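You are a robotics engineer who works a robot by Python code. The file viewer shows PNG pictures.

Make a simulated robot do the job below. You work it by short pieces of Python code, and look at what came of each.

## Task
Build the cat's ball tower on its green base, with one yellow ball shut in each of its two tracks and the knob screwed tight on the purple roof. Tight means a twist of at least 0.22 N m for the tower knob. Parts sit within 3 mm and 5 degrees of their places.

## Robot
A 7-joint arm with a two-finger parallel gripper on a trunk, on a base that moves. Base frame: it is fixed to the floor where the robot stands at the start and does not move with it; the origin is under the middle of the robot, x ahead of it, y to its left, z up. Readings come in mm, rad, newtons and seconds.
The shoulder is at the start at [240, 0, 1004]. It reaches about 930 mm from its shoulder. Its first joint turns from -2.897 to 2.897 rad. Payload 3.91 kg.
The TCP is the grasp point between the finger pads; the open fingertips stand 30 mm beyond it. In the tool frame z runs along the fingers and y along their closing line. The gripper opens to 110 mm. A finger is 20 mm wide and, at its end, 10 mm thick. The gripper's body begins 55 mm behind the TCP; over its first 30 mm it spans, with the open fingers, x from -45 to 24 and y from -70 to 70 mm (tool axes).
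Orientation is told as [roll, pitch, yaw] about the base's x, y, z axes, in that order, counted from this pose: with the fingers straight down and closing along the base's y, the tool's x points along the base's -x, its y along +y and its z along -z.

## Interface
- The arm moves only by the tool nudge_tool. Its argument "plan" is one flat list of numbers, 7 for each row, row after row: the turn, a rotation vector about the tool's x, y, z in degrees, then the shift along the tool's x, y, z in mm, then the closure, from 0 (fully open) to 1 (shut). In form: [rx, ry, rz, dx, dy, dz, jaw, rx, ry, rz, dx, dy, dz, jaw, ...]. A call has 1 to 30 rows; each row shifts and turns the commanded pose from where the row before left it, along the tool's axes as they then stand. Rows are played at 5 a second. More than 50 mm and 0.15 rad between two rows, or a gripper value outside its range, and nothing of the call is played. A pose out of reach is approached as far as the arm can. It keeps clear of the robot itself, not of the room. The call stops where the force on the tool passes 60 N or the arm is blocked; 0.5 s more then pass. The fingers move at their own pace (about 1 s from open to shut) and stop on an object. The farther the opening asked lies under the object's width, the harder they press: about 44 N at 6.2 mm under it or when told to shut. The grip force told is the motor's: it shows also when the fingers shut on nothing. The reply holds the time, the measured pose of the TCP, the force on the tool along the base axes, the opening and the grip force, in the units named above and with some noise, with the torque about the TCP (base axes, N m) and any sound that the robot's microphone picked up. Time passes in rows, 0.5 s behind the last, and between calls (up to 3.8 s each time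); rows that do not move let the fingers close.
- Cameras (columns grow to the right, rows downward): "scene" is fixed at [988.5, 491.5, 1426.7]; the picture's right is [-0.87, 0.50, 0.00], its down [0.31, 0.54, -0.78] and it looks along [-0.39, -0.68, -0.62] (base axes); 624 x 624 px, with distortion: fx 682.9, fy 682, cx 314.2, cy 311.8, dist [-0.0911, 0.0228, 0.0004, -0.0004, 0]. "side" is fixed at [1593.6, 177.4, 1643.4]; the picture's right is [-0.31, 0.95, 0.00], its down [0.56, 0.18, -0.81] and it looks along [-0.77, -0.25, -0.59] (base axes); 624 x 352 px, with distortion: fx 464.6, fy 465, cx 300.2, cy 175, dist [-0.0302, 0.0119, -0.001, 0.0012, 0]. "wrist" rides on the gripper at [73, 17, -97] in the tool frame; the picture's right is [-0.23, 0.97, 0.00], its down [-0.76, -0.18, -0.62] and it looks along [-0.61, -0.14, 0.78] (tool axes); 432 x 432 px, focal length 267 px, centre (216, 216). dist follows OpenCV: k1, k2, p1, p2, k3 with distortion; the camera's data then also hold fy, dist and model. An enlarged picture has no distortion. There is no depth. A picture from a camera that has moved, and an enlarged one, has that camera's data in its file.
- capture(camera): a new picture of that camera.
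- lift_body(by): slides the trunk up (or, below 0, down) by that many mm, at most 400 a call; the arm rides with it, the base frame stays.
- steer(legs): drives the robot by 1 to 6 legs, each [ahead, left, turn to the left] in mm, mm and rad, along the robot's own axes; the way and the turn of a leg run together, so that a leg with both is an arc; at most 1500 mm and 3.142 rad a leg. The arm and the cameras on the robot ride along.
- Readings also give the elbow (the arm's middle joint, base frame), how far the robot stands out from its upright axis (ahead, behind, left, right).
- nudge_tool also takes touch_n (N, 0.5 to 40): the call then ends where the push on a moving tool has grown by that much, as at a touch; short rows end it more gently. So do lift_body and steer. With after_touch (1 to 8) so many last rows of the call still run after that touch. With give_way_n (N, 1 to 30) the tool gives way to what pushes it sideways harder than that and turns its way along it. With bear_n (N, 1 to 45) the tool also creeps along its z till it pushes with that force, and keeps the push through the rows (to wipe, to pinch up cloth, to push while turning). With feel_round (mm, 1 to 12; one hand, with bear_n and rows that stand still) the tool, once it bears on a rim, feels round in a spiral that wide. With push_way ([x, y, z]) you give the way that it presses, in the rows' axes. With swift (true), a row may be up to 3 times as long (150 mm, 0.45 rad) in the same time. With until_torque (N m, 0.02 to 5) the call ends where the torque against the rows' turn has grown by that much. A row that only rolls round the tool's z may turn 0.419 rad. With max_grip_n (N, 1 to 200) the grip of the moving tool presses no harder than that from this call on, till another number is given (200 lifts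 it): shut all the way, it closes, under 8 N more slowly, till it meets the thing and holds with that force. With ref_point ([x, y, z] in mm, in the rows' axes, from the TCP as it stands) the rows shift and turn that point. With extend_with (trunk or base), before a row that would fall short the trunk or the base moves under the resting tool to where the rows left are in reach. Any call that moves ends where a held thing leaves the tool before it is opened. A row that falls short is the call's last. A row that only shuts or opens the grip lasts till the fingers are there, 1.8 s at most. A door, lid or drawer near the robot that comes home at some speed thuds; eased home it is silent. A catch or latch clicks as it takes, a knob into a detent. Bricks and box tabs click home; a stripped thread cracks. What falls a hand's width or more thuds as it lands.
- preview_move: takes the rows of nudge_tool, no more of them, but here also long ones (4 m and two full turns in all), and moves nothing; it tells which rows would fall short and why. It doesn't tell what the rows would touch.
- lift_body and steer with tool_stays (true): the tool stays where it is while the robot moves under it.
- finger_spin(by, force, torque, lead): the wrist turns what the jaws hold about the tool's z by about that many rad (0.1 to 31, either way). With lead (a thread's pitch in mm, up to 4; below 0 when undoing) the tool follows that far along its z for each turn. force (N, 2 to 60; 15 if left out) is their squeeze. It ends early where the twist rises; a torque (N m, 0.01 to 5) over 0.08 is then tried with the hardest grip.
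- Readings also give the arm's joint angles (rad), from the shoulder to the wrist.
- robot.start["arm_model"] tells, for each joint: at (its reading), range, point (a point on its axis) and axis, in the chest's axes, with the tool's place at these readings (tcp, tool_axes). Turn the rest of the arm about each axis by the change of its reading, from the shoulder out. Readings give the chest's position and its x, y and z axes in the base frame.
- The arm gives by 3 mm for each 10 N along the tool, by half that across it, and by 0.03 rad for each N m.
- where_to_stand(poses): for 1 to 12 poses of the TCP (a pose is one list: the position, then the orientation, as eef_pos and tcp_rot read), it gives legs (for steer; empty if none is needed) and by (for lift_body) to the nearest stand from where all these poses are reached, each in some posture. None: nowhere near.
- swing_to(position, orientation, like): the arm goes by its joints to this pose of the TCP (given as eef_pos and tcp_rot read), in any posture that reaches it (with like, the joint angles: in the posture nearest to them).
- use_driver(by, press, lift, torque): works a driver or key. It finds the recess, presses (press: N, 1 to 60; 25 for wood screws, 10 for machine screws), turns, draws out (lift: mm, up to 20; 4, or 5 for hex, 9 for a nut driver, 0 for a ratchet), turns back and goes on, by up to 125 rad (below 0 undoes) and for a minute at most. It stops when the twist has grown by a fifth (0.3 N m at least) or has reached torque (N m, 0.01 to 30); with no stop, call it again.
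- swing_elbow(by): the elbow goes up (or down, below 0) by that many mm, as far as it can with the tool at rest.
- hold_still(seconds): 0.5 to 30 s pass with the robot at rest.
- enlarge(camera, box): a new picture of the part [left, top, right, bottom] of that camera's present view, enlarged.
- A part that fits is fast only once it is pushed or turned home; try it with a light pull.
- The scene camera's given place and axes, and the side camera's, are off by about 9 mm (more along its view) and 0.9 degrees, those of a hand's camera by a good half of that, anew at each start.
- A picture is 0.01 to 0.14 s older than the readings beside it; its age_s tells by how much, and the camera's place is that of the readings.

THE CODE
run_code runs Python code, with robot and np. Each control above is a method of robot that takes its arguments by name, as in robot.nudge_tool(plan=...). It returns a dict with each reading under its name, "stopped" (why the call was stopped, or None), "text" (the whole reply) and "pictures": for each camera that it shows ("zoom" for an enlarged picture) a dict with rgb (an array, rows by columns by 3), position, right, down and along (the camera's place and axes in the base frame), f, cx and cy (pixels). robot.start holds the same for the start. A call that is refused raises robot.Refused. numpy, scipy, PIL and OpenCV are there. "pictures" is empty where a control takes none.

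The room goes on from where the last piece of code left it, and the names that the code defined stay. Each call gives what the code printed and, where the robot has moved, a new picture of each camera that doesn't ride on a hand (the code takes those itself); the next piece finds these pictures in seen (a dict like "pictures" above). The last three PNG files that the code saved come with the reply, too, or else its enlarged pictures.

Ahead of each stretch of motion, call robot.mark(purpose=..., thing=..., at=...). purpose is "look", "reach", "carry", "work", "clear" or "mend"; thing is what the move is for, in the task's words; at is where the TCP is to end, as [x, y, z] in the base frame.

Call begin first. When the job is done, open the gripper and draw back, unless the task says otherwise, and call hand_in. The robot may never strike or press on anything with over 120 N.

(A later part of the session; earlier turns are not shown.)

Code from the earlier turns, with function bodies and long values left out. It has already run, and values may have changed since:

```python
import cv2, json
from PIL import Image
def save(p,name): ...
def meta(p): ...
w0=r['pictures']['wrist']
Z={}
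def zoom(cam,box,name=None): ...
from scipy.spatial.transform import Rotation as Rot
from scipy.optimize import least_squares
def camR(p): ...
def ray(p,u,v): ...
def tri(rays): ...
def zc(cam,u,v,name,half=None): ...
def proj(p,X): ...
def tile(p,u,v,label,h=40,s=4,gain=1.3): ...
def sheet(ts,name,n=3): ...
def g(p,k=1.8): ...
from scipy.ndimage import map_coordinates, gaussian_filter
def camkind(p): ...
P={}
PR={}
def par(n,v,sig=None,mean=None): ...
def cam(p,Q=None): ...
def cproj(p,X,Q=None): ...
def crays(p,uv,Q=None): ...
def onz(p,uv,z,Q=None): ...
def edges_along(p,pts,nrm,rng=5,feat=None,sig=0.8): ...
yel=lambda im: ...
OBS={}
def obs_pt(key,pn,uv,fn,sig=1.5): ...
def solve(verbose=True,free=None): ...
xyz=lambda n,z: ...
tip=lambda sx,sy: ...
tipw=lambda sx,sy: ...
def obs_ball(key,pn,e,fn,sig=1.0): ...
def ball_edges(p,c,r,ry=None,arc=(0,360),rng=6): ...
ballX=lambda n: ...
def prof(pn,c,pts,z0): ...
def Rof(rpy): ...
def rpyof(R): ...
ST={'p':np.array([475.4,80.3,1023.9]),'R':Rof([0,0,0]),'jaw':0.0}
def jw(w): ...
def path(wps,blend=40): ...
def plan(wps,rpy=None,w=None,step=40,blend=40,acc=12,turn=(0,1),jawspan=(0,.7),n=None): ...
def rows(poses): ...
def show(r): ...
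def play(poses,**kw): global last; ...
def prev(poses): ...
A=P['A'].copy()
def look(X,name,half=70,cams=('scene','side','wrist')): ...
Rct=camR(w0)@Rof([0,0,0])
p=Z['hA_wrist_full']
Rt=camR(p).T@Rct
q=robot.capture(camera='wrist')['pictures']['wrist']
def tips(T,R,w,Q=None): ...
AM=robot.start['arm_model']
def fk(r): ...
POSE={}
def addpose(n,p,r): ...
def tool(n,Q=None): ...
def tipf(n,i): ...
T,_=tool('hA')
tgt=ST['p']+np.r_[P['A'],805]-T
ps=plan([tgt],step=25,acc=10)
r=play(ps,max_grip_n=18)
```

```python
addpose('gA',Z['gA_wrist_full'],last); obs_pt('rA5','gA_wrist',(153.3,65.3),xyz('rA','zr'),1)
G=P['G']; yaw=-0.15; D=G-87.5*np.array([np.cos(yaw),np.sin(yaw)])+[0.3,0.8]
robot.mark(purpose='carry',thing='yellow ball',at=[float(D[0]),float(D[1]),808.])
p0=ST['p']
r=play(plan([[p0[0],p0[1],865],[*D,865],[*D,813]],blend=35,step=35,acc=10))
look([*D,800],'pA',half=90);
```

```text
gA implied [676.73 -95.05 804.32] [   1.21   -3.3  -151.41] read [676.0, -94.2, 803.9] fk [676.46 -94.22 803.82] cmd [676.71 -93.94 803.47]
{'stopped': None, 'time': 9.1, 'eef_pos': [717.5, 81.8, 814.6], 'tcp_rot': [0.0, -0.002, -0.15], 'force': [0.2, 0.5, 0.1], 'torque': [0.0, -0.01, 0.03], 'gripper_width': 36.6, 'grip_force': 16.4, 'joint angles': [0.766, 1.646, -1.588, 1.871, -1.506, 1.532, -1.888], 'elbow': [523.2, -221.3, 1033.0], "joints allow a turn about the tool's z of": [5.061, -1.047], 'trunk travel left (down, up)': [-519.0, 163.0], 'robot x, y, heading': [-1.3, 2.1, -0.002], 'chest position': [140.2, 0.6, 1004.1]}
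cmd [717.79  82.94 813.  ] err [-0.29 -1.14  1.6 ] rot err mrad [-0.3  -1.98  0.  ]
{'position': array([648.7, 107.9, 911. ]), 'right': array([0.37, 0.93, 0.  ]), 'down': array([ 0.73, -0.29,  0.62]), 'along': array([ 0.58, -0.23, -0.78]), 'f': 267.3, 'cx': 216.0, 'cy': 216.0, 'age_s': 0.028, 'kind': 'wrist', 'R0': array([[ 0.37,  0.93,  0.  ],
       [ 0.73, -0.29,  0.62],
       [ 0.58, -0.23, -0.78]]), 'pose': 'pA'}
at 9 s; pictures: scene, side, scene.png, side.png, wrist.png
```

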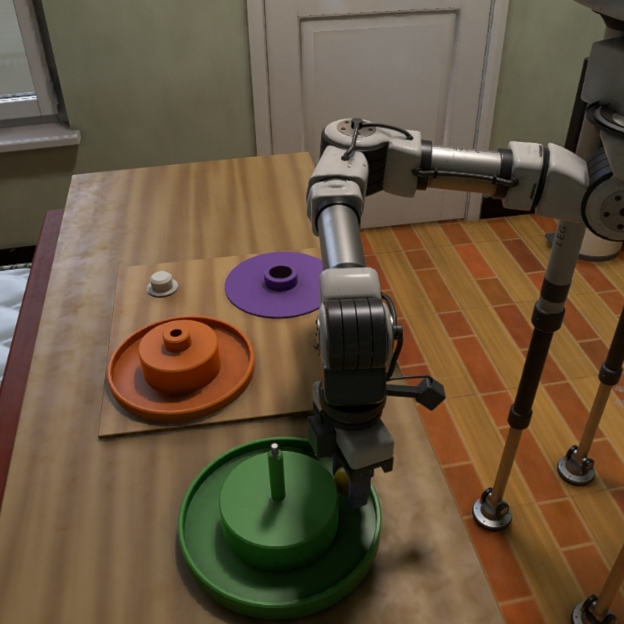

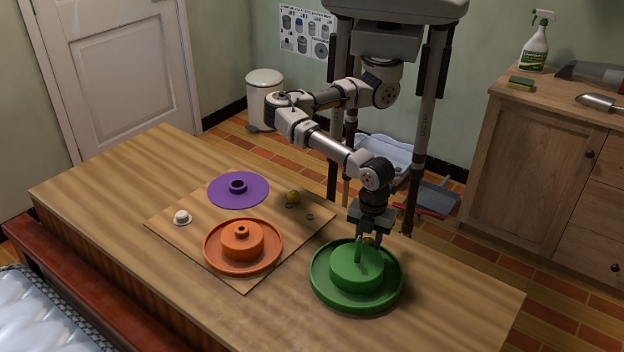

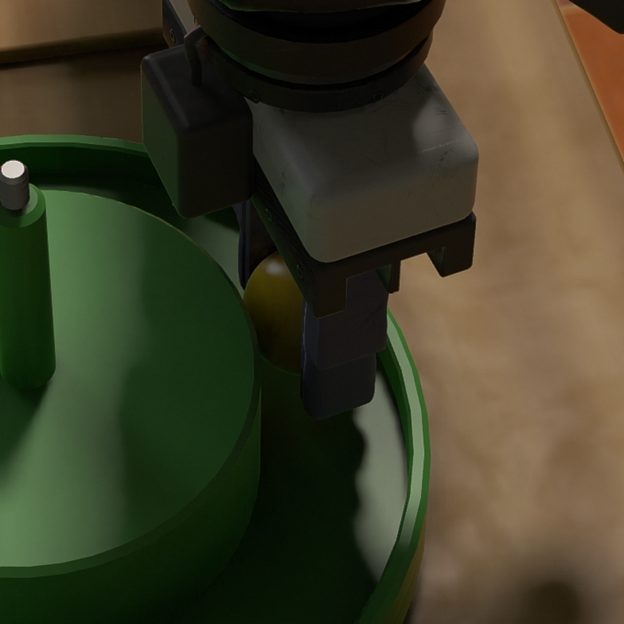

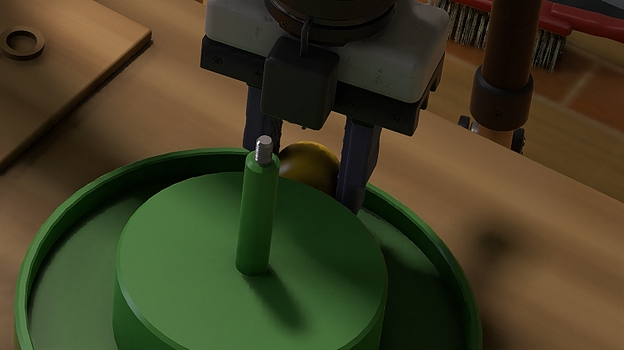

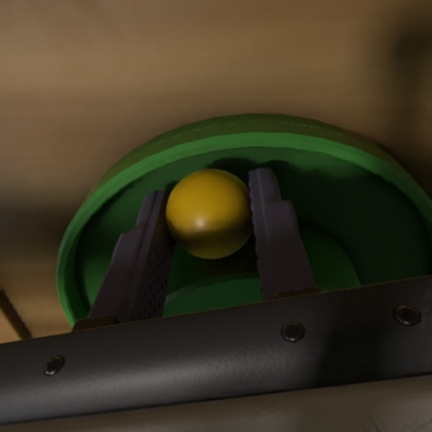

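```python
addpose('pA',Z['pA_wrist_full'],last)
def down(dz,stepmm=2,jaw=None):
    n=int(np.ceil(abs(dz)/stepmm)); return [(ST['p']+[0,0,-dz*(i+1)/n],ST['R'],ST['jaw'] if jaw is None else jaw) for i in range(n)]
r=play(down(9,1.5),touch_n=3); print(fk(r))
```

```text
pA implied [718.36  80.26 813.99] [   1.29   -0.18 -150.55] read [717.5, 81.8, 814.6] fk [717.42  82.25 813.94] cmd [717.79  82.94 813.  ]
{'stopped': "stopped in row 5: the force on the tool changed by as much as was asked; the commanded pose now lies on the row's line, as far along as the tool got", 'time': 10.7, 'eef_pos': [716.5, 82.1, 807.8], 'tcp_rot': [0.0, -0.002, -0.15], 'force': [-0.1, 0.0, 0.3], 'torque': [-0.01, 0.0, -0.03], 'gripper_width': 36.6, 'grip_force': 17.3, 'joint angles': [0.766, 1.639, -1.599, 1.873, -1.517, 1.524, -1.887], 'elbow': [523.3, -222.9, 1031.7], "joints allow a turn about the tool's z of": [5.061, -1.047], 'trunk travel left (down, up)': [-519.0, 163.0], 'robot x, y, heading': [-1.3, 2.1, -0.002], 'chest position': [140.2, 0.6, 1004.1], 'stopped in row 5': "the force on the tool changed by as much as was asked; the commanded pose now lies on the row's line, as far along as the tool got"}
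cmd [716.5  82.1 807.8] err [0. 0. 0.] rot err mrad [-0.3  -1.98  0.  ]
(array([717.15,  82.1 , 807.61]), array([-0.  , -0.  , -0.15]))
at 11 s; pictures: scene, side
```

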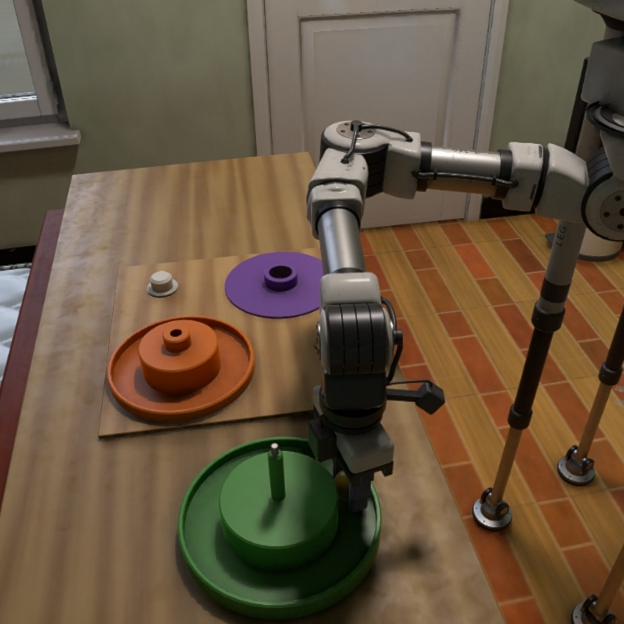

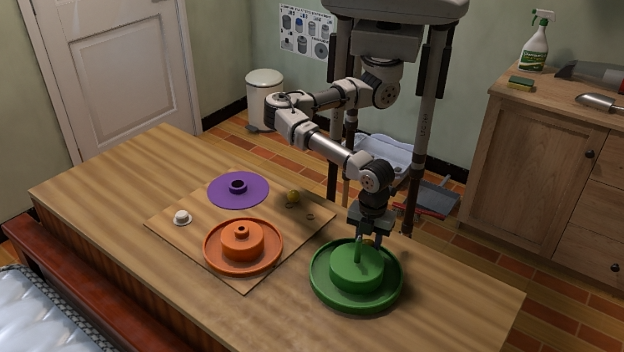

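```python
ST['p']=np.array([717.79,82.94,807.3])
p0=ST['p'].copy(); O=P['O'].copy()
robot.mark(purpose='clear',thing='yellow ball',at=[float(x) for x in p0])
r=play([(p0,ST['R'],jw(50))])
robot.mark(purpose='reach',thing='orange tier',at=[float(O[0]),float(O[1]),848.5])
r=play(plan([[p0[0],p0[1],915],[O[0],O[1]+1,915],[O[0],O[1]+1,878]],rpy=[0,0,-0.45],w=66,jawspan=(.2,1),turn=(.25,.9),blend=[50,35],step=42,acc=11))
look([*O,835],'hO',half=80); addpose('hO',Z['hO_wrist_full'],last)
```

```text
{'stopped': None, 'time': 11.2, 'eef_pos': [716.4, 82.1, 807.7], 'tcp_rot': [0.0, -0.002, -0.15], 'force': [0.0, 0.7, -0.2], 'mean force': [-0.26, 0.3, 0.33], 'torque': [-0.04, -0.02, -0.01], 'gripper_width': 50.6, 'grip_force': 0.0, 'joint angles': [0.766, 1.639, -1.599, 1.873, -1.517, 1.524, -1.887], 'elbow': [523.3, -222.9, 1031.7], "joints allow a turn about the tool's z of": [5.061, -1.047], 'trunk travel left (down, up)': [-519.0, 163.0], 'robot x, y, heading': [-1.3, 2.1, -0.002], 'chest position': [140.2, 0.6, 1004.1]}
cmd [717.79  82.94 807.3 ] err [-1.39 -0.84  0.4 ] rot err mrad [-0.3  -1.98  0.  ]
{'stopped': None, 'time': 14.6, 'eef_pos': [802.8, -230.7, 878.7], 'tcp_rot': [-0.001, 0.0, -0.454], 'force': [-0.6, -0.5, -0.4], 'torque': [0.0, 0.01, -0.04], 'gripper_width': 66.7, 'grip_force': 0.0, 'joint angles': [1.051, 1.691, -1.513, 1.307, -1.47, 1.658, -2.423], 'elbow': [450.2, -290.5, 1050.2], "joints allow a turn about the tool's z of": [5.411, -0.524], 'trunk travel left (down, up)': [-519.0, 163.0], 'robot x, y, heading': [-1.3, 2.1, -0.002], 'chest position': [140.2, 0.6, 1004.1]}
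cmd [ 804.91 -230.47  878.  ] err [-2.11 -0.23  0.7 ] rot err mrad [-0.9   0.44 -4.  ]
{'position': array([ 745.7, -185.7,  977.8]), 'right': array([ 0.63,  0.78, -0.  ]), 'down': array([ 0.61, -0.49,  0.62]), 'along': array([ 0.48, -0.39, -0.78]), 'f': 267.3, 'cx': 216.0, 'cy': 216.0, 'age_s': 0.038, 'kind': 'wrist', 'R0': array([[ 0.63,  0.78, -0.  ],
       [ 0.61, -0.49,  0.62],
       [ 0.48, -0.39, -0.78]]), 'pose': 'hO'}
hO implied [ 803.66 -232.98  880.68] [  -0.61    1.75 -454.14] read [802.8, -230.7, 878.7] fk [ 803.16 -232.47  878.98] cmd [ 804.91 -230.47  878.  ]
at 15 s; pictures: scene, side, scene.png, side.png, wrist.png
```

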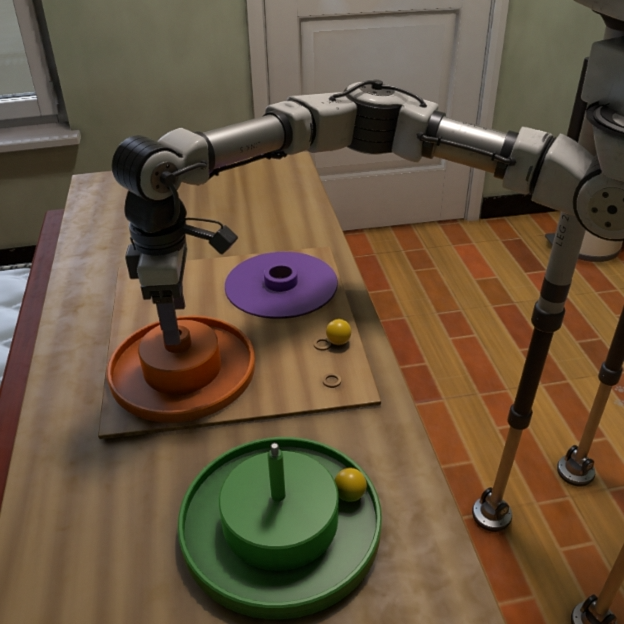

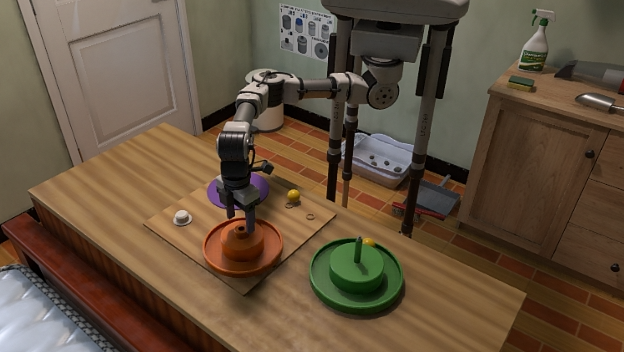

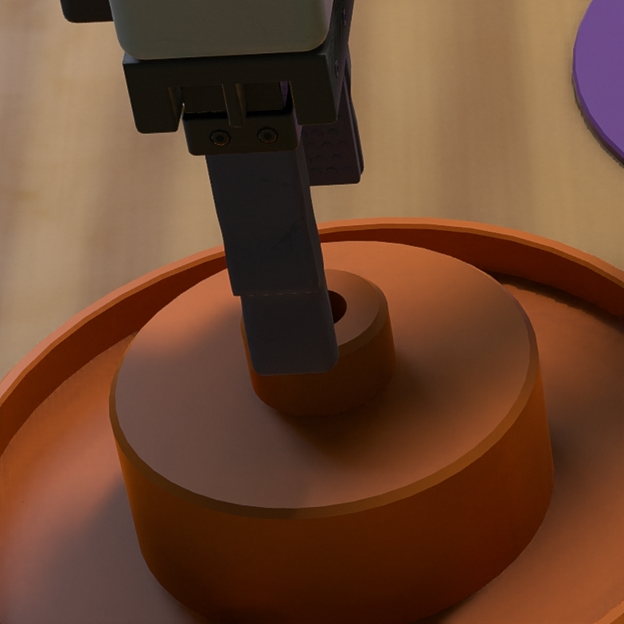

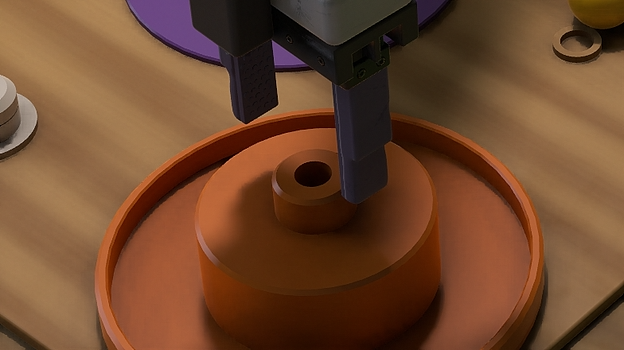

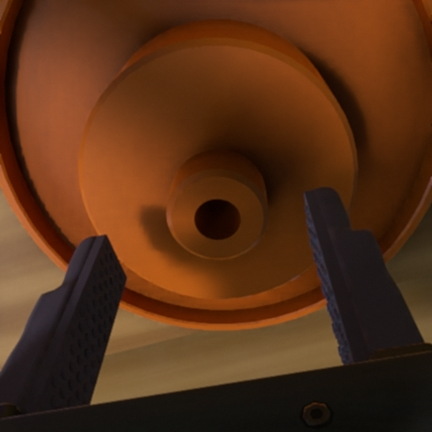

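```python
def circ3(c,r,z,n=72,arc=(0,360)):
    a=np.radians(np.linspace(*arc,n,endpoint=False)); return np.c_[c[0]+r*np.cos(a),c[1]+r*np.sin(a),np.full(n,z)]
def circ_edges(pn,c,r,z,rng=5,arc=(0,360),n=72,thr=.5,shift=(0,0)):
    p=Z[pn]; u=cproj(p,circ3(c,r,z,n,arc))+shift; u2=cproj(p,circ3(c,r,z,n,(arc[0]+.1,arc[1]+.1)))+shift
    t=u2-u; t/=np.linalg.norm(t,axis=1)[:,None]; e,s=edges_along(p,u,np.c_[t[:,1],-t[:,0]],rng)
    return e[s>thr*np.median(s)]
def circ_res(p,e,c,r,z,Q=None):
    X=onz(p,e,z,Q); d=X[:,:2]-c; a=np.arctan2(d[:,1],d[:,0])
    pt=lambda a:cproj(p,np.c_[c[0]+r*np.cos(a),c[1]+r*np.sin(a),np.full(len(a),z)],Q)
    u=pt(a); t=pt(a+1e-3)-u; t/=np.linalg.norm(t,axis=1)[:,None]
    return (e-u)[:,0]*t[:,1]-(e-u)[:,1]*t[:,0]
def obs_circ(key,pn,c,r,z,sig=.7,**kw):
    e=circ_edges(pn,P[c],P[r][0],P[z][0],**kw)
    OBS[key]=lambda Q:circ_res(Z[pn],e,Q[c],Q[r][0],Q[z][0],Q)/sig/np.sqrt(len(e)/6); return e
par('r_ohole',8.5)
sh=np.array([217.3,219])-cproj(Z['hO_wrist'],np.r_[P['O'],P['z_otop']])[0]; print(sh)
obs_circ('o3','hO_wrist','O','r_ohole','z_otop',shift=sh,rng=3)
obs_circ('o1','s_orange','O','r_ohole','z_otop',rng=3); obs_circ('o2','hO_side','O','r_ohole','z_otop',rng=3)
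for c in('scene','side','wrist'): print(c,cproj(Z['hO_'+c],tips(*tool('hO'),66.5)).round(1).tolist())
sheet([tile(Z['hO_scene'],358,182,'s2',gain=2),tile(Z['hO_side'],260,115,'d1',gain=2),tile(Z['hO_side'],345,195,'d2',gain=2),tile(Z['hO_wrist'],115,255,'w1',gain=2),tile(Z['hO_wrist'],305,200,'w2',gain=2)],'a.png')
```

```text
[1.28 2.35]
scene [[283.1, 182.1], [356.3, 178.0], [257.1, 346.5], [334.6, 342.0]]
side [[244.9, 121.9], [277.4, 102.1], [340.9, 192.5], [373.5, 171.4]]
wrist [[126.9, 278.0], [106.0, 234.0], [310.8, 241.8], [303.5, 191.9]]
at 15 s; pictures: a.png
```

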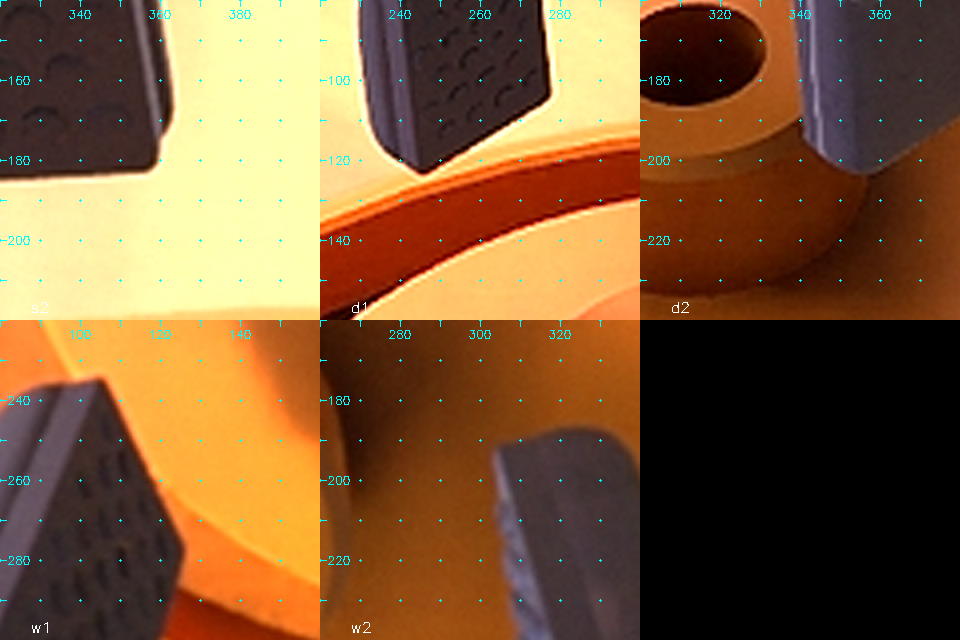

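```python
obs_pt('h1','hO_scene',(359,182.3),tipf('hO',1));obs_pt('h2','hO_side',(245.3,123.8),tipf('hO',0),1);obs_pt('h3','hO_side',(277.8,104.3),tipf('hO',1),1);obs_pt('h4','hO_side',(341.3,194.5),tipf('hO',2),1)
obs_pt('h6','hO_wrist',(126.5,277.7),tipf('hO',0));obs_pt('h7','hO_wrist',(105.7,234),tipf('hO',1));obs_pt('h8','hO_wrist',(303,191.7),tipf('hO',3))
solve(False)
for k in('O','G','z_otop','r_ohole','z_stud','zb','B','Pu','K','wrist_r','wrist_t'): print(k,P[k])
for n in POSE: print(n,tool(n)[0],'-fk',tool(n)[0]-POSE[n]['fk'],'-cmd',tool(n)[0]-POSE[n]['cmd'],rpyof(tool(n)[1])*1000)
print({k:round(float(np.linalg.norm(f(P))),1) for k,f in OBS.items() if np.linalg.norm(f(P))>1.2})
```

```text
O [ 805.06 -230.49]
G [803.94  69.49]
z_otop [836.07]
r_ohole [8.43]
z_stud [898.78]
zb [767.73]
B [ 579.72 -167.08]
Pu [ 583.7  -344.06]
K [ 760.45 -434.47]
wrist_r [ 0.36  0.61 -3.18]
wrist_t [ 7.44 -2.45 -8.45]
st [ 475.15   79.48 1023.82] -fk [ 0.1  -0.89 -0.17] -cmd [-200.07  172.34  173.82] [-0.46 -0.41 -0.15]
hA [674.76 -93.48 851.78] -fk [ 0.14 -0.96  0.51] -cmd [-0.46 -0.62  1.78] [   1.54   -3.45 -150.63]
gA [676.66 -94.8  804.17] -fk [ 0.2  -0.58  0.36] -cmd [-0.05 -0.86  0.7 ] [   1.2    -3.38 -151.34]
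pA [717.96  80.88 814.04] -fk [ 0.54 -1.37  0.1 ] -cmd [ 0.17 -2.06  1.04] [   1.39   -0.15 -150.48]
hO [ 803.05 -232.26  879.36] -fk [-0.12  0.21  0.39] -cmd [-1.86 -1.79  1.36] [  -0.43    2.25 -454.08]
{'wb2': 1.9, 'B1': 1.7, 'A2': 1.4, 'A3': 2.3, 'hA_read': 1.6, 'hO_read': 1.4}
at 15 s; pictures: none, as the robot has not moved
```

```python
tgt=np.array([P['O'][0]+1.5,P['O'][1]+1.6,848.2])
ps=plan([tgt],step=20,acc=8); ps.append((ps[-1][0],ps[-1][1],1.0))
r=play(ps,max_grip_n=40)
look([*P['O'],830],'gO',half=80); addpose('gO',Z['gO_wrist_full'],last)
```

```text
{'stopped': None, 'time': 16.8, 'eef_pos': [804.4, -229.3, 848.0], 'tcp_rot': [0.001, 0.002, -0.454], 'force': [-0.4, -0.6, 0.5], 'torque': [0.05, -0.02, -0.01], 'gripper_width': 37.4, 'grip_force': 44.0, 'joint angles': [1.051, 1.653, -1.543, 1.321, -1.497, 1.618, -2.412], 'elbow': [448.9, -296.2, 1032.7], "joints allow a turn about the tool's z of": [5.411, -0.524], 'trunk travel left (down, up)': [-519.0, 163.0], 'robot x, y, heading': [-1.3, 2.1, -0.002], 'chest position': [140.2, 0.6, 1004.1]}
cmd [ 806.56 -228.89  848.2 ] err [-2.16 -0.41 -0.2 ] rot err mrad [ 1.77  1.36 -4.  ]
{'position': array([ 748. , -183.7,  947.1]), 'right': array([0.63, 0.78, 0.  ]), 'down': array([ 0.61, -0.49,  0.62]), 'along': array([ 0.48, -0.39, -0.78]), 'f': 267.3, 'cx': 216.0, 'cy': 216.0, 'age_s': 0.048, 'kind': 'wrist', 'R0': array([[ 0.63,  0.78,  0.  ],
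       [ 0.61, -0.49,  0.62],
       [ 0.48, -0.39, -0.78]]), 'pose': 'gO'}
gO implied [ 806.11 -230.87  850.02] [   1.01    0.86 -454.1 ] read [804.4, -229.3, 848.0] fk [ 804.54 -230.06  849.11] cmd [ 806.56 -228.89  848.2 ]
at 17 s; pictures: scene, side, scene.png, side.png, wrist.png
```

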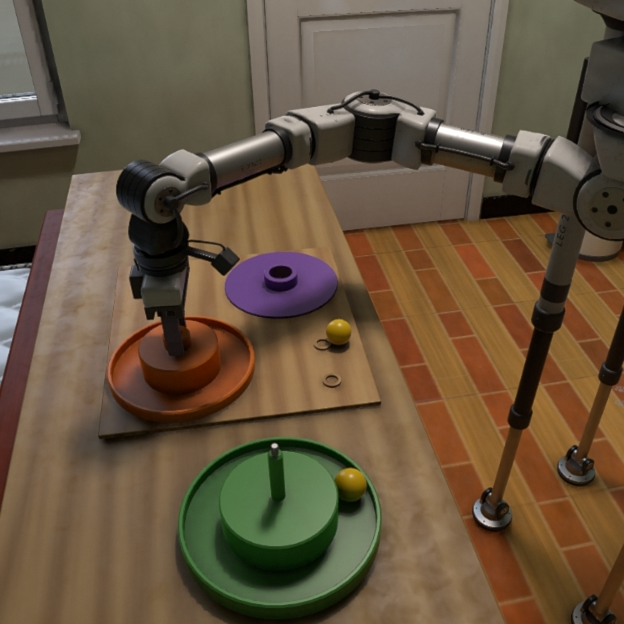

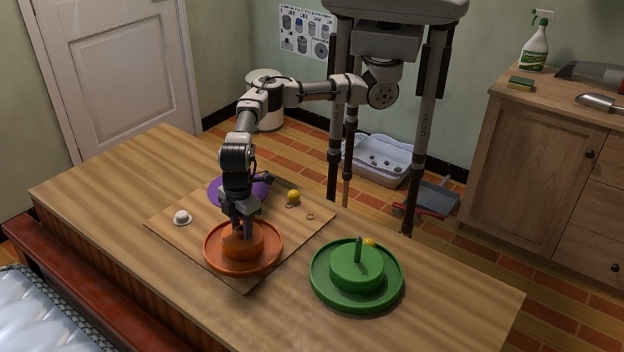

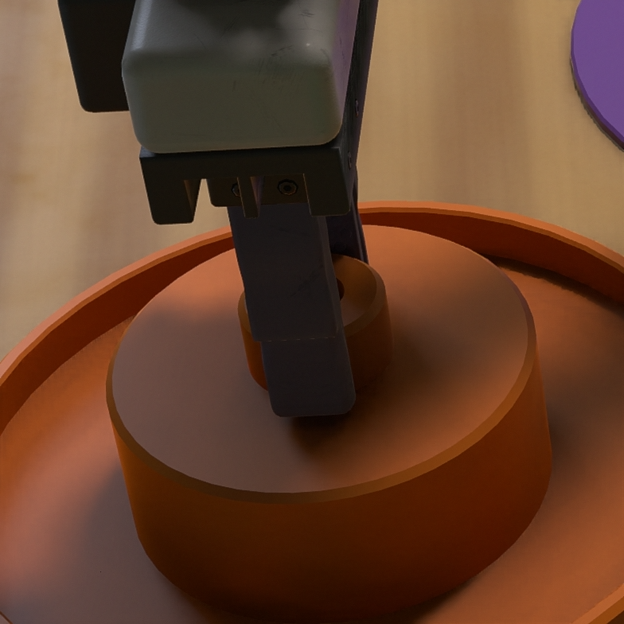

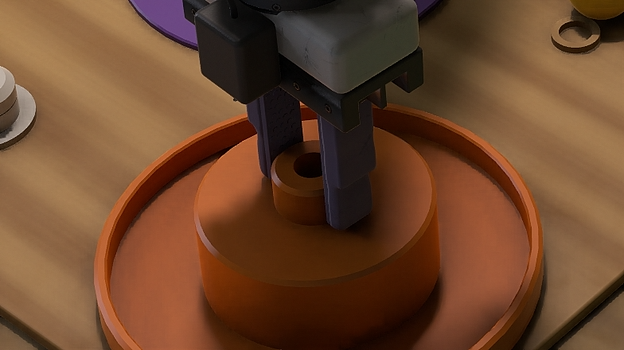

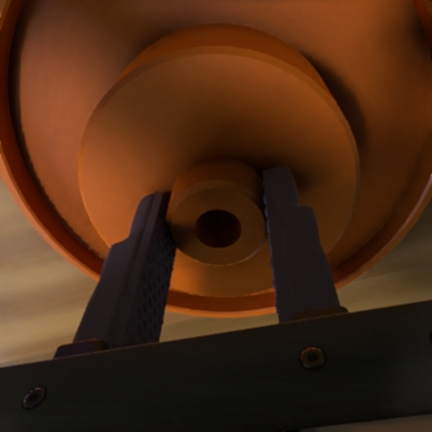

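```python
G=P['G'].copy(); p0=ST['p'].copy(); D=G+[1.0,1.7]
robot.mark(purpose='carry',thing='orange tier',at=[float(G[0]),float(G[1]),897.])
r=play(plan([[p0[0],p0[1],1005],[*D,1005],[*D,988]],blend=[100,30],step=34,acc=7))
look([*G,900],'aO',half=125); addpose('aO',Z['aO_wrist_full'],last)
```

```text
{'stopped': None, 'time': 20.8, 'eef_pos': [804.4, 70.0, 988.0], 'tcp_rot': [0.001, 0.002, -0.454], 'force': [-0.5, 0.6, -2.4], 'torque': [-0.02, -0.03, 0.0], 'gripper_width': 37.4, 'grip_force': 44.3, 'joint angles': [0.606, 1.878, -1.435, 1.386, -1.288, 1.754, -1.859], 'elbow': [540.8, -164.5, 1116.2], "joints allow a turn about the tool's z of": [4.887, -1.047], 'trunk travel left (down, up)': [-519.0, 163.0], 'robot x, y, heading': [-1.3, 2.1, -0.002], 'chest position': [140.3, 0.6, 1004.1]}
cmd [804.94  71.19 988.  ] err [-0.54 -1.19  0.  ] rot err mrad [ 1.77  1.36 -4.  ]
{'position': array([ 747.3,  116.3, 1085.3]), 'right': array([ 0.63,  0.77, -0.  ]), 'down': array([ 0.61, -0.5 ,  0.62]), 'along': array([ 0.48, -0.39, -0.78]), 'f': 267.3, 'cx': 216.0, 'cy': 216.0, 'age_s': 0.05, 'kind': 'wrist', 'R0': array([[ 0.63,  0.77, -0.  ],
       [ 0.61, -0.5 ,  0.62],
       [ 0.48, -0.39, -0.78]]), 'pose': 'aO'}
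aO implied [805.2   68.87 988.22] [  -0.18    1.21 -456.94] read [804.4, 70.0, 988.0] fk [804.31  71.1  987.78] cmd [804.94  71.19 988.  ]
at 21 s; pictures: scene, side, scene.png, side.png, wrist.png
```

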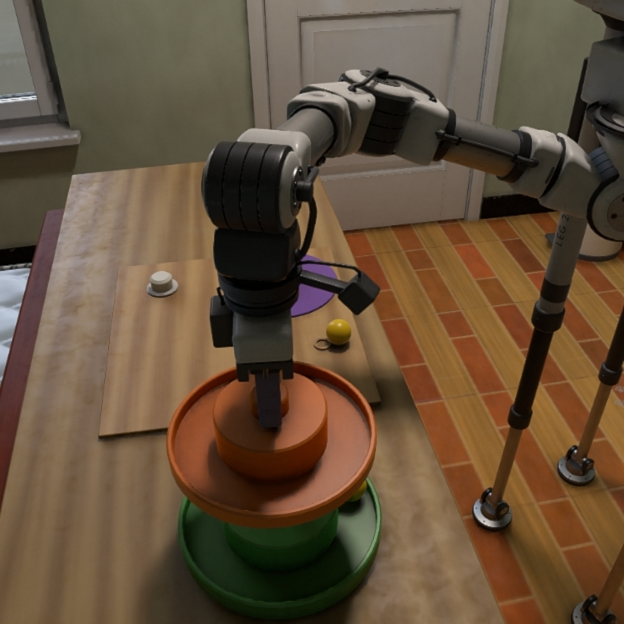

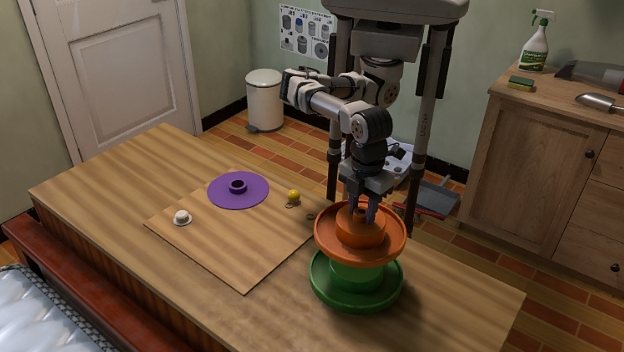

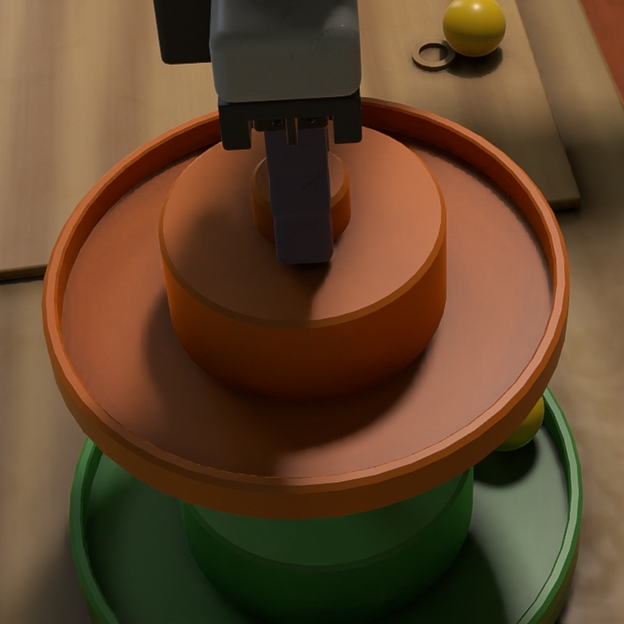

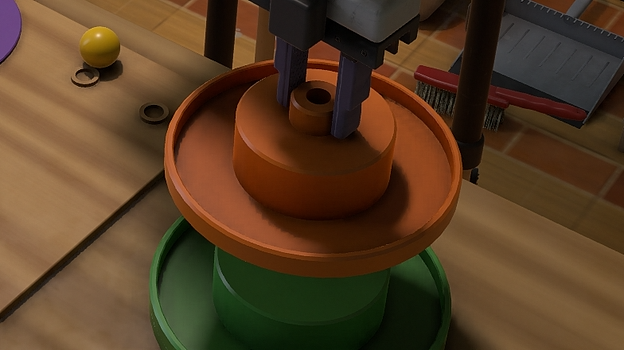

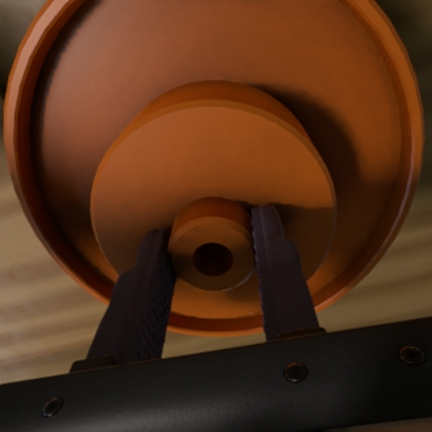

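```python
def solid(pr,x):
    X=np.vstack([circ3((0,0),r,z,180) for r,z in pr])
    return X@Rot.from_rotvec([x[3]/1000,x[4]/1000,0]).as_matrix().T+x[:3]
def hsv(p): return cv2.cvtColor(cv2.GaussianBlur(np.asarray(p['rgb']).astype(np.uint8),(0,0),.8),cv2.COLOR_RGB2HSV).astype(int)
MASK={'O':lambda h:(h[...,0]<13)&(h[...,1]>165)&(h[...,2]>30),'G':lambda h:(h[...,0]>40)&(h[...,0]<80)&(h[...,1]>70)&(h[...,2]>12),
'P':lambda h:(h[...,0]>125)&(h[...,0]<175)&(h[...,1]>95)&(h[...,2]>25)}
def sil_edges(pn,pr,x,col,rng=6,n=150,arc=(0,360)):
    p=Z[pn]; u=cproj(p,solid(pr,x)); a=np.radians(np.linspace(*arc,n,endpoint=False)); N=np.c_[np.cos(a),np.sin(a)]
    q=u[np.argmax(u@N.T,axis=0)]; im=np.asarray(p['rgb']).astype(float); H,W=im.shape[:2]
    F=np.stack([gaussian_filter(im[...,i],.7) for i in range(3)],-1); m=MASK[col](hsv(p)).astype(float)
    s=np.arange(-rng-3,rng+3.01,.25);E=[];NN=[]
    for qq,nn in zip(q,N):
        L=qq+s[:,None]*nn
        if L.min()<2 or L[:,0].max()>W-2 or L[:,1].max()>H-2: continue
        co=[L[:,1]-.5,L[:,0]-.5]; mv=map_coordinates(m,co,order=1)>.5
        if mv[-10:].any() or mv.sum()<8: continue
        i0=np.where(mv)[0][-1]
        v=np.stack([map_coordinates(F[...,i],co,order=1) for i in range(3)],-1); gr=np.r_[0,0,np.linalg.norm(v[4:]-v[:-4],axis=1),0,0]
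        gr=gr*(np.abs(np.arange(len(s))-i0)<7); w=np.clip(gr-.6*gr.max(),0,None)
        if gr.max()<5: continue
        E.append(qq+(w@s/w.sum())*nn);NN.append(nn)
    return np.array(E),np.array(NN)
def sil_fit(pns,pr,x0,col,tilt=True,out=None,arc=(0,360),rngs=(8,4,3)):
    x=np.r_[np.array(x0,float),0]
    for rng in rngs:
        ED={pn:sil_edges(pn,pr,x,col,rng,arc=arc) for pn in pns}
        def f(x):
            X=solid([(r+x[5],z) for r,z in pr],x)
            return np.concatenate([(e*N).sum(1)-(cproj(Z[pn],X)@N.T).max(0) for pn,(e,N) in ED.items() if len(e)]+[x[3:5]*(0.01 if tilt else 100),[x[5]]])
        r=least_squares(f,x,loss='cauchy',f_scale=.5); x=r.x
    print(pns,'x',x,'med',np.median(np.abs(r.fun)).round(2),[len(e) for e,N in ED.values()])
    if out:
        ims=[]
        for pn in pns:
            im=np.zeros((624,624,3),np.uint8); a=Z[pn]['rgb']; im[:a.shape[0],:a.shape[1]]=a
            for e in ED[pn][0]: cv2.circle(im,(int(e[0]),int(e[1])),1,(0,255,255),-1)
            ims.append(im)
        Image.fromarray(np.hstack(ims)).save(out)
    return x
prO=[(104,0),(105,1),(105,15),(104,16)]
sil_fit(['s_orange','d_orange'],prO,[*P['O'],768,0,0],'O',out='a.png')
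xO=sil_fit(['aO_scene','aO_side'],prO,[*P['G'],907,0,0],'O',out='b.png')
sil_fit(['aO_scene'],prO,[*P['G'],907,0,0],'O')
sil_fit(['aO_wrist'],prO,[*P['G'],907,0,0],'O')
prG=[(114,-8),(115,-7),(115,15),(114,16)]
sil_fit(['s_base','d_base'],prG,[*P['G'],768,0,0],'G',out='c.png')
print(P['G'],P['O'])
```

```text
['s_orange', 'd_orange'] x [ 804.87 -230.54  768.46   -4.62    2.56   -0.25] med 0.23 [127, 141]
['aO_scene', 'aO_side'] x [805.16  68.64 907.47   2.26  -0.53  -0.2 ] med 0.2 [64, 87]
['aO_scene'] x [804.83  67.92 906.67   3.29  -0.57   0.  ] med 0.18 [65]
['aO_wrist'] x [805.88  68.71 905.77 -14.97 -11.32   0.  ] med 0.32 [75]
['s_base', 'd_base'] x [803.89  69.72 768.29  -3.47   2.81  -0.24] med 0.24 [109, 126]
[803.94  69.49] [ 805.06 -230.49]
at 21 s; pictures: a.png, b.png, c.png
```

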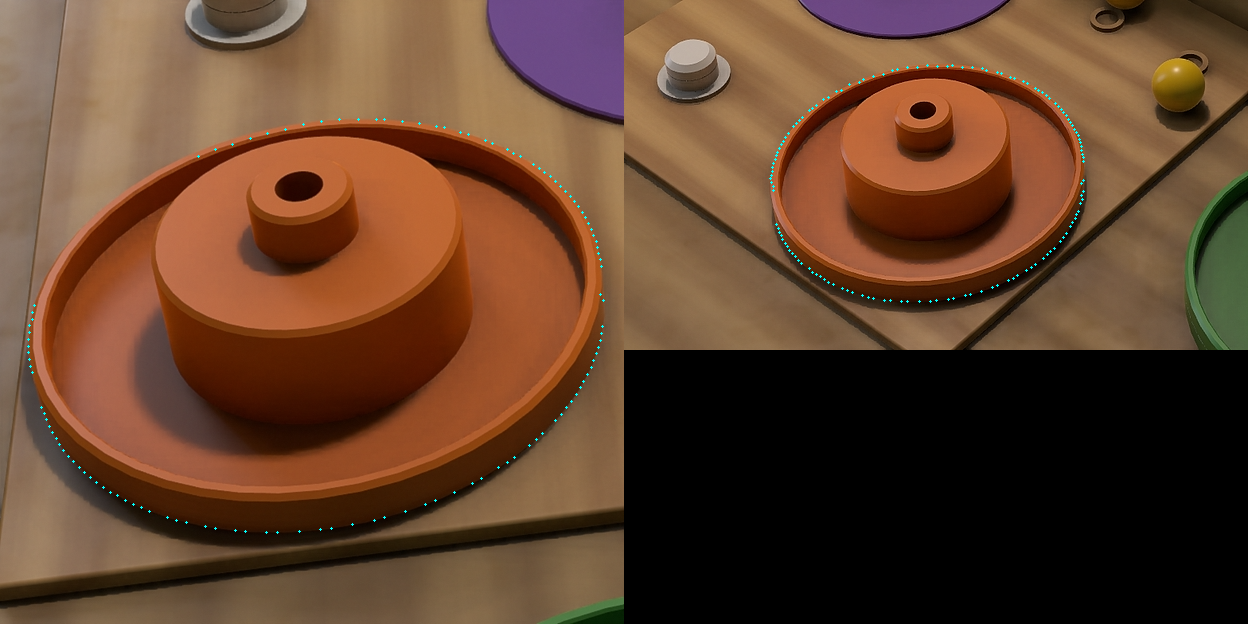

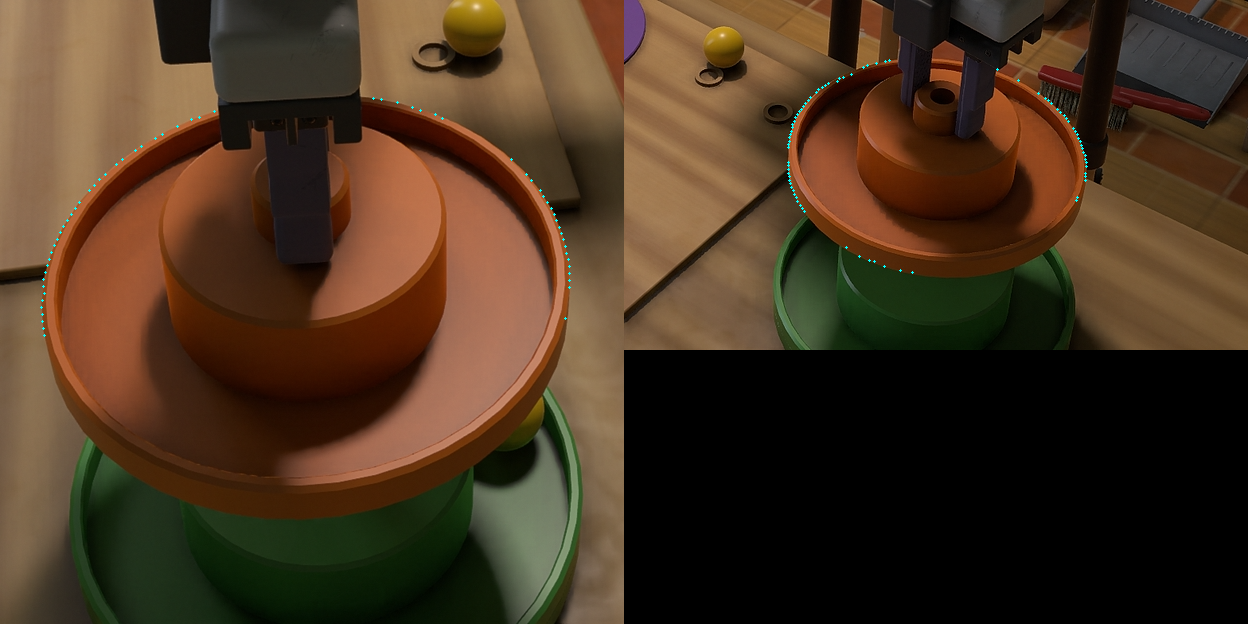

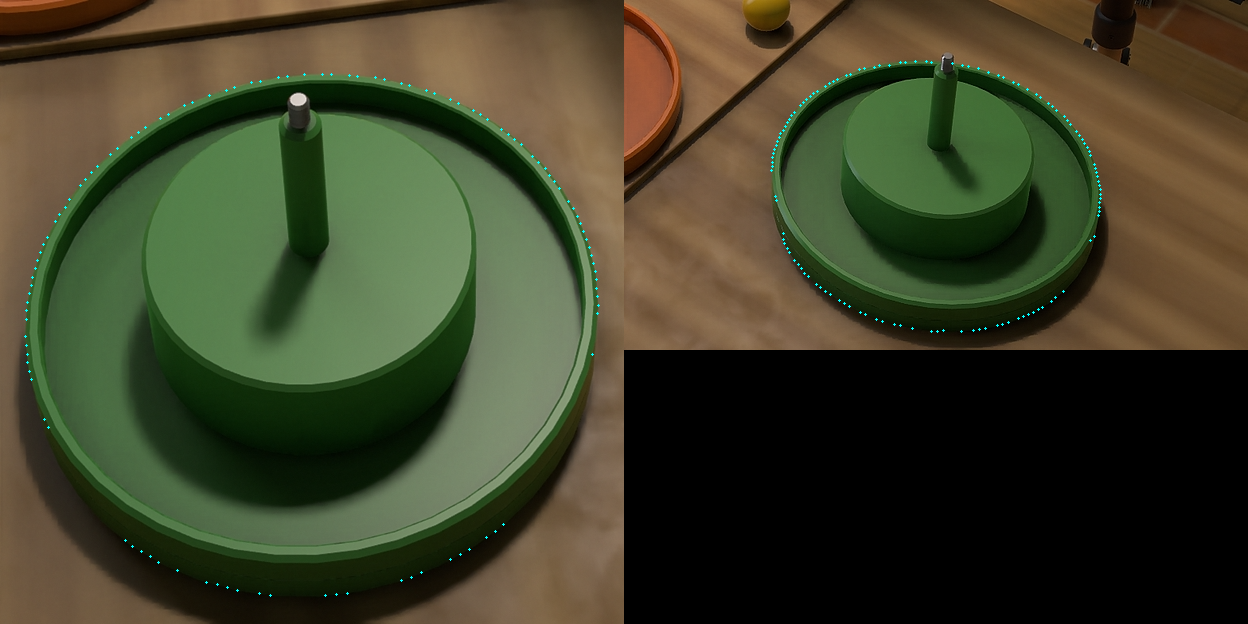

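```python
MASK['O']=lambda h:(((h[...,0]<13)&(h[...,1]>165))|((h[...,0]<19)&(h[...,1]>215)))&(h[...,2]>30)
xO=sil_fit(['aO_scene','aO_side'],prO,[*P['G'],907,0,0],'O')
c=P['G']-xO[:2]; print(c)
p0=ST['p'].copy()
ps=[(p0+np.r_[c*min(1,(i+1)/2),-4*(i+1)],ST['R'],1.0) for i in range(8)]
r=play(ps,touch_n=6); print(fk(r))
look([*G,870],'aO2',half=135,cams=('scene','side'))
xO=sil_fit(['aO2_scene','aO2_side'],prO,[*P['G'],r['eef_pos'][2]-80.5,0,0],'O')
xG=sil_fit(['aO2_scene','aO2_side'],prG,[*P['G'],768,0,0],'G',tilt=False)
```

```text
['aO_scene', 'aO_side'] x [805.21  68.79 907.08  -3.62   2.18  -0.11] med 0.19 [104, 127]
[-1.27  0.7 ]
{'stopped': None, 'time': 22.7, 'eef_pos': [803.3, 70.2, 955.3], 'tcp_rot': [-0.003, 0.001, -0.453], 'force': [-0.6, -0.5, -2.0], 'torque': [0.01, 0.03, -0.01], 'gripper_width': 37.4, 'grip_force': 43.8, 'joint angles': [0.616, 1.838, -1.464, 1.431, -1.318, 1.712, -1.841], 'elbow': [541.7, -171.1, 1102.8], "joints allow a turn about the tool's z of": [4.887, -1.047], 'trunk travel left (down, up)': [-519.0, 163.0], 'robot x, y, heading': [-1.3, 2.1, -0.002], 'chest position': [140.3, 0.6, 1004.0]}
cmd [803.67  71.88 956.  ] err [-0.37 -1.68 -0.7 ] rot err mrad [-2.26  2.21 -3.  ]
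(array([803.65,  72.53, 956.25]), array([-0.  ,  0.  , -0.45]))
['aO2_scene', 'aO2_side'] x [804.47  70.   875.4   -7.63   4.9   -0.25] med 0.27 [105, 135]
['aO2_scene', 'aO2_side'] x [803.75  69.43 768.52  -0.     0.    -0.35] med 0.33 [35, 54]
at 23 s; pictures: scene, side, scene.png, side.png
```

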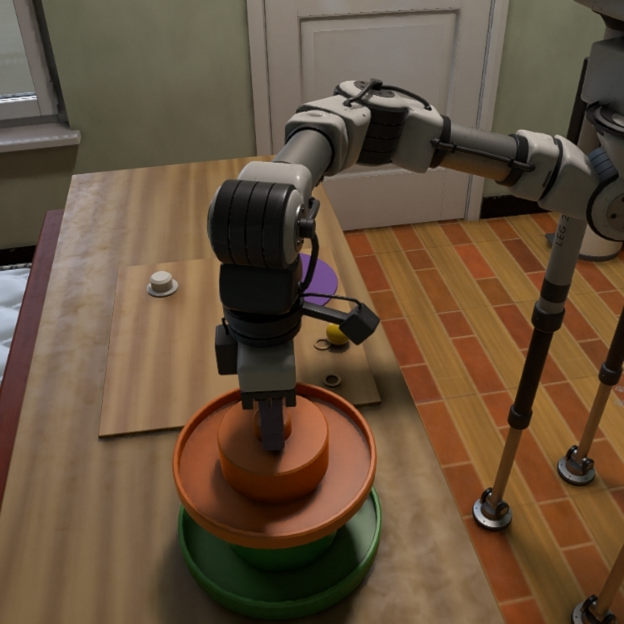

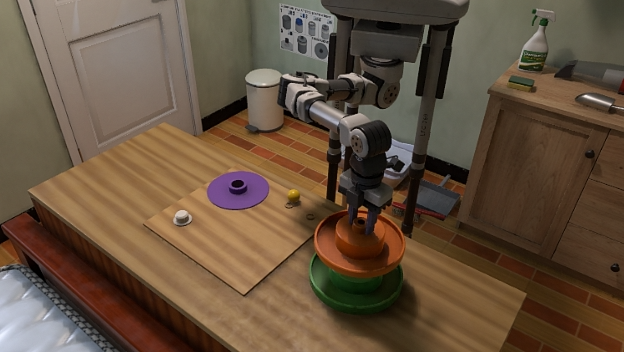

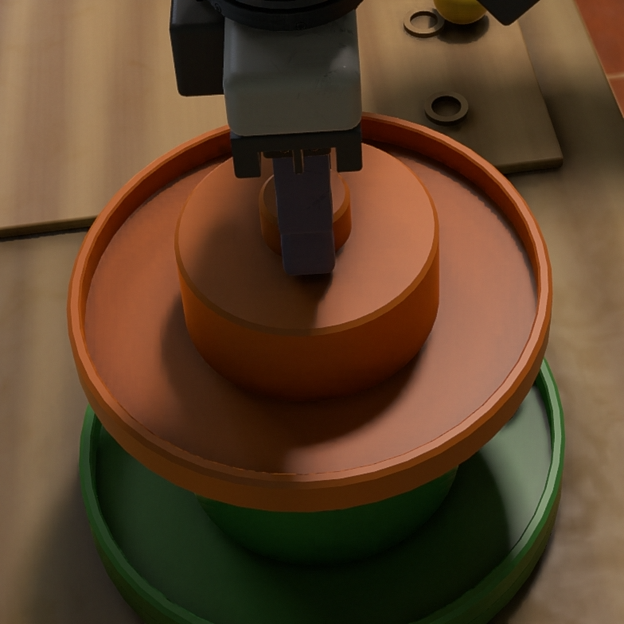

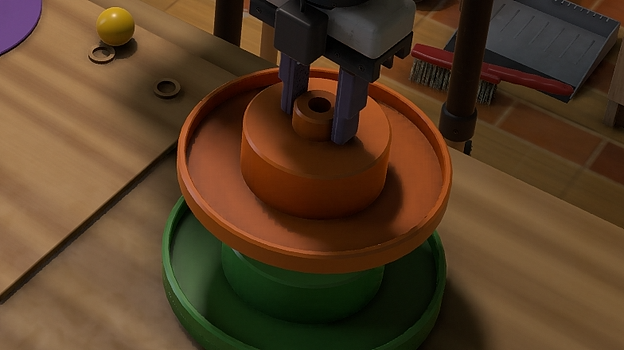

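```python
p0=ST['p'].copy(); c=np.array([-.5,-.6])
dz=np.r_[np.arange(5,56,5),57.5,59.5,61.5,63.5,65.5]
ps=[(p0+np.r_[c*min(1,(i+1)/3),-d],ST['R'],1.0) for i,d in enumerate(dz)]
r=play(ps,touch_n=8); print(fk(r)); xy_cmd=ps[-1][0][:2]
look([*G,850],'sO',half=135)
xO=sil_fit(['sO_scene','sO_side'],prO,[*P['G'],r['eef_pos'][2]-80.5,0,0],'O')
xG=sil_fit(['sO_scene','sO_side'],prG,[*P['G'],768,0,0],'G',tilt=False)
```

```text
{'stopped': "stopped in row 16: the force on the tool changed by as much as was asked; the commanded pose now lies on the row's line, as far along as the tool got", 'time': 26.7, 'eef_pos': [803.3, 71.6, 894.2], 'tcp_rot': [-0.001, -0.001, -0.453], 'force': [0.0, 0.8, -0.4], 'torque': [-0.04, -0.08, 0.0], 'gripper_width': 37.4, 'grip_force': 44.2, 'joint angles': [0.635, 1.761, -1.527, 1.499, -1.384, 1.625, -1.813], 'elbow': [545.4, -180.9, 1071.1], "joints allow a turn about the tool's z of": [4.887, -1.047], 'trunk travel left (down, up)': [-519.0, 163.0], 'robot x, y, heading': [-1.3, 2.1, -0.002], 'chest position': [140.2, 0.6, 1004.1], 'stopped in row 16': "the force on the tool changed by as much as was asked; the commanded pose now lies on the row's line, as far along as the tool got"}
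cmd [803.3  71.6 894.2] err [0. 0. 0.] rot err mrad [-1.34 -0.46 -3.  ]
(array([802.91,  72.76, 895.49]), array([ 0.  , -0.  , -0.46]))
{'position': array([745.4, 118. , 991.5]), 'right': array([0.63, 0.78, 0.  ]), 'down': array([ 0.61, -0.49,  0.62]), 'along': array([ 0.48, -0.39, -0.78]), 'f': 267.3, 'cx': 216.0, 'cy': 216.0, 'age_s': 0.052, 'kind': 'wrist', 'R0': array([[ 0.63,  0.78,  0.  ],
       [ 0.61, -0.49,  0.62],
       [ 0.48, -0.39, -0.78]]), 'pose': 'sO'}
['sO_scene', 'sO_side'] x [803.6   70.26 814.16  -7.87   3.5   -0.28] med 0.28 [103, 134]
['sO_scene', 'sO_side'] x [803.68  69.44 767.89  -0.    -0.    -0.25] med 0.35 [35, 53]
at 27 s; pictures: scene, side, scene.png, side.png, wrist.png
```

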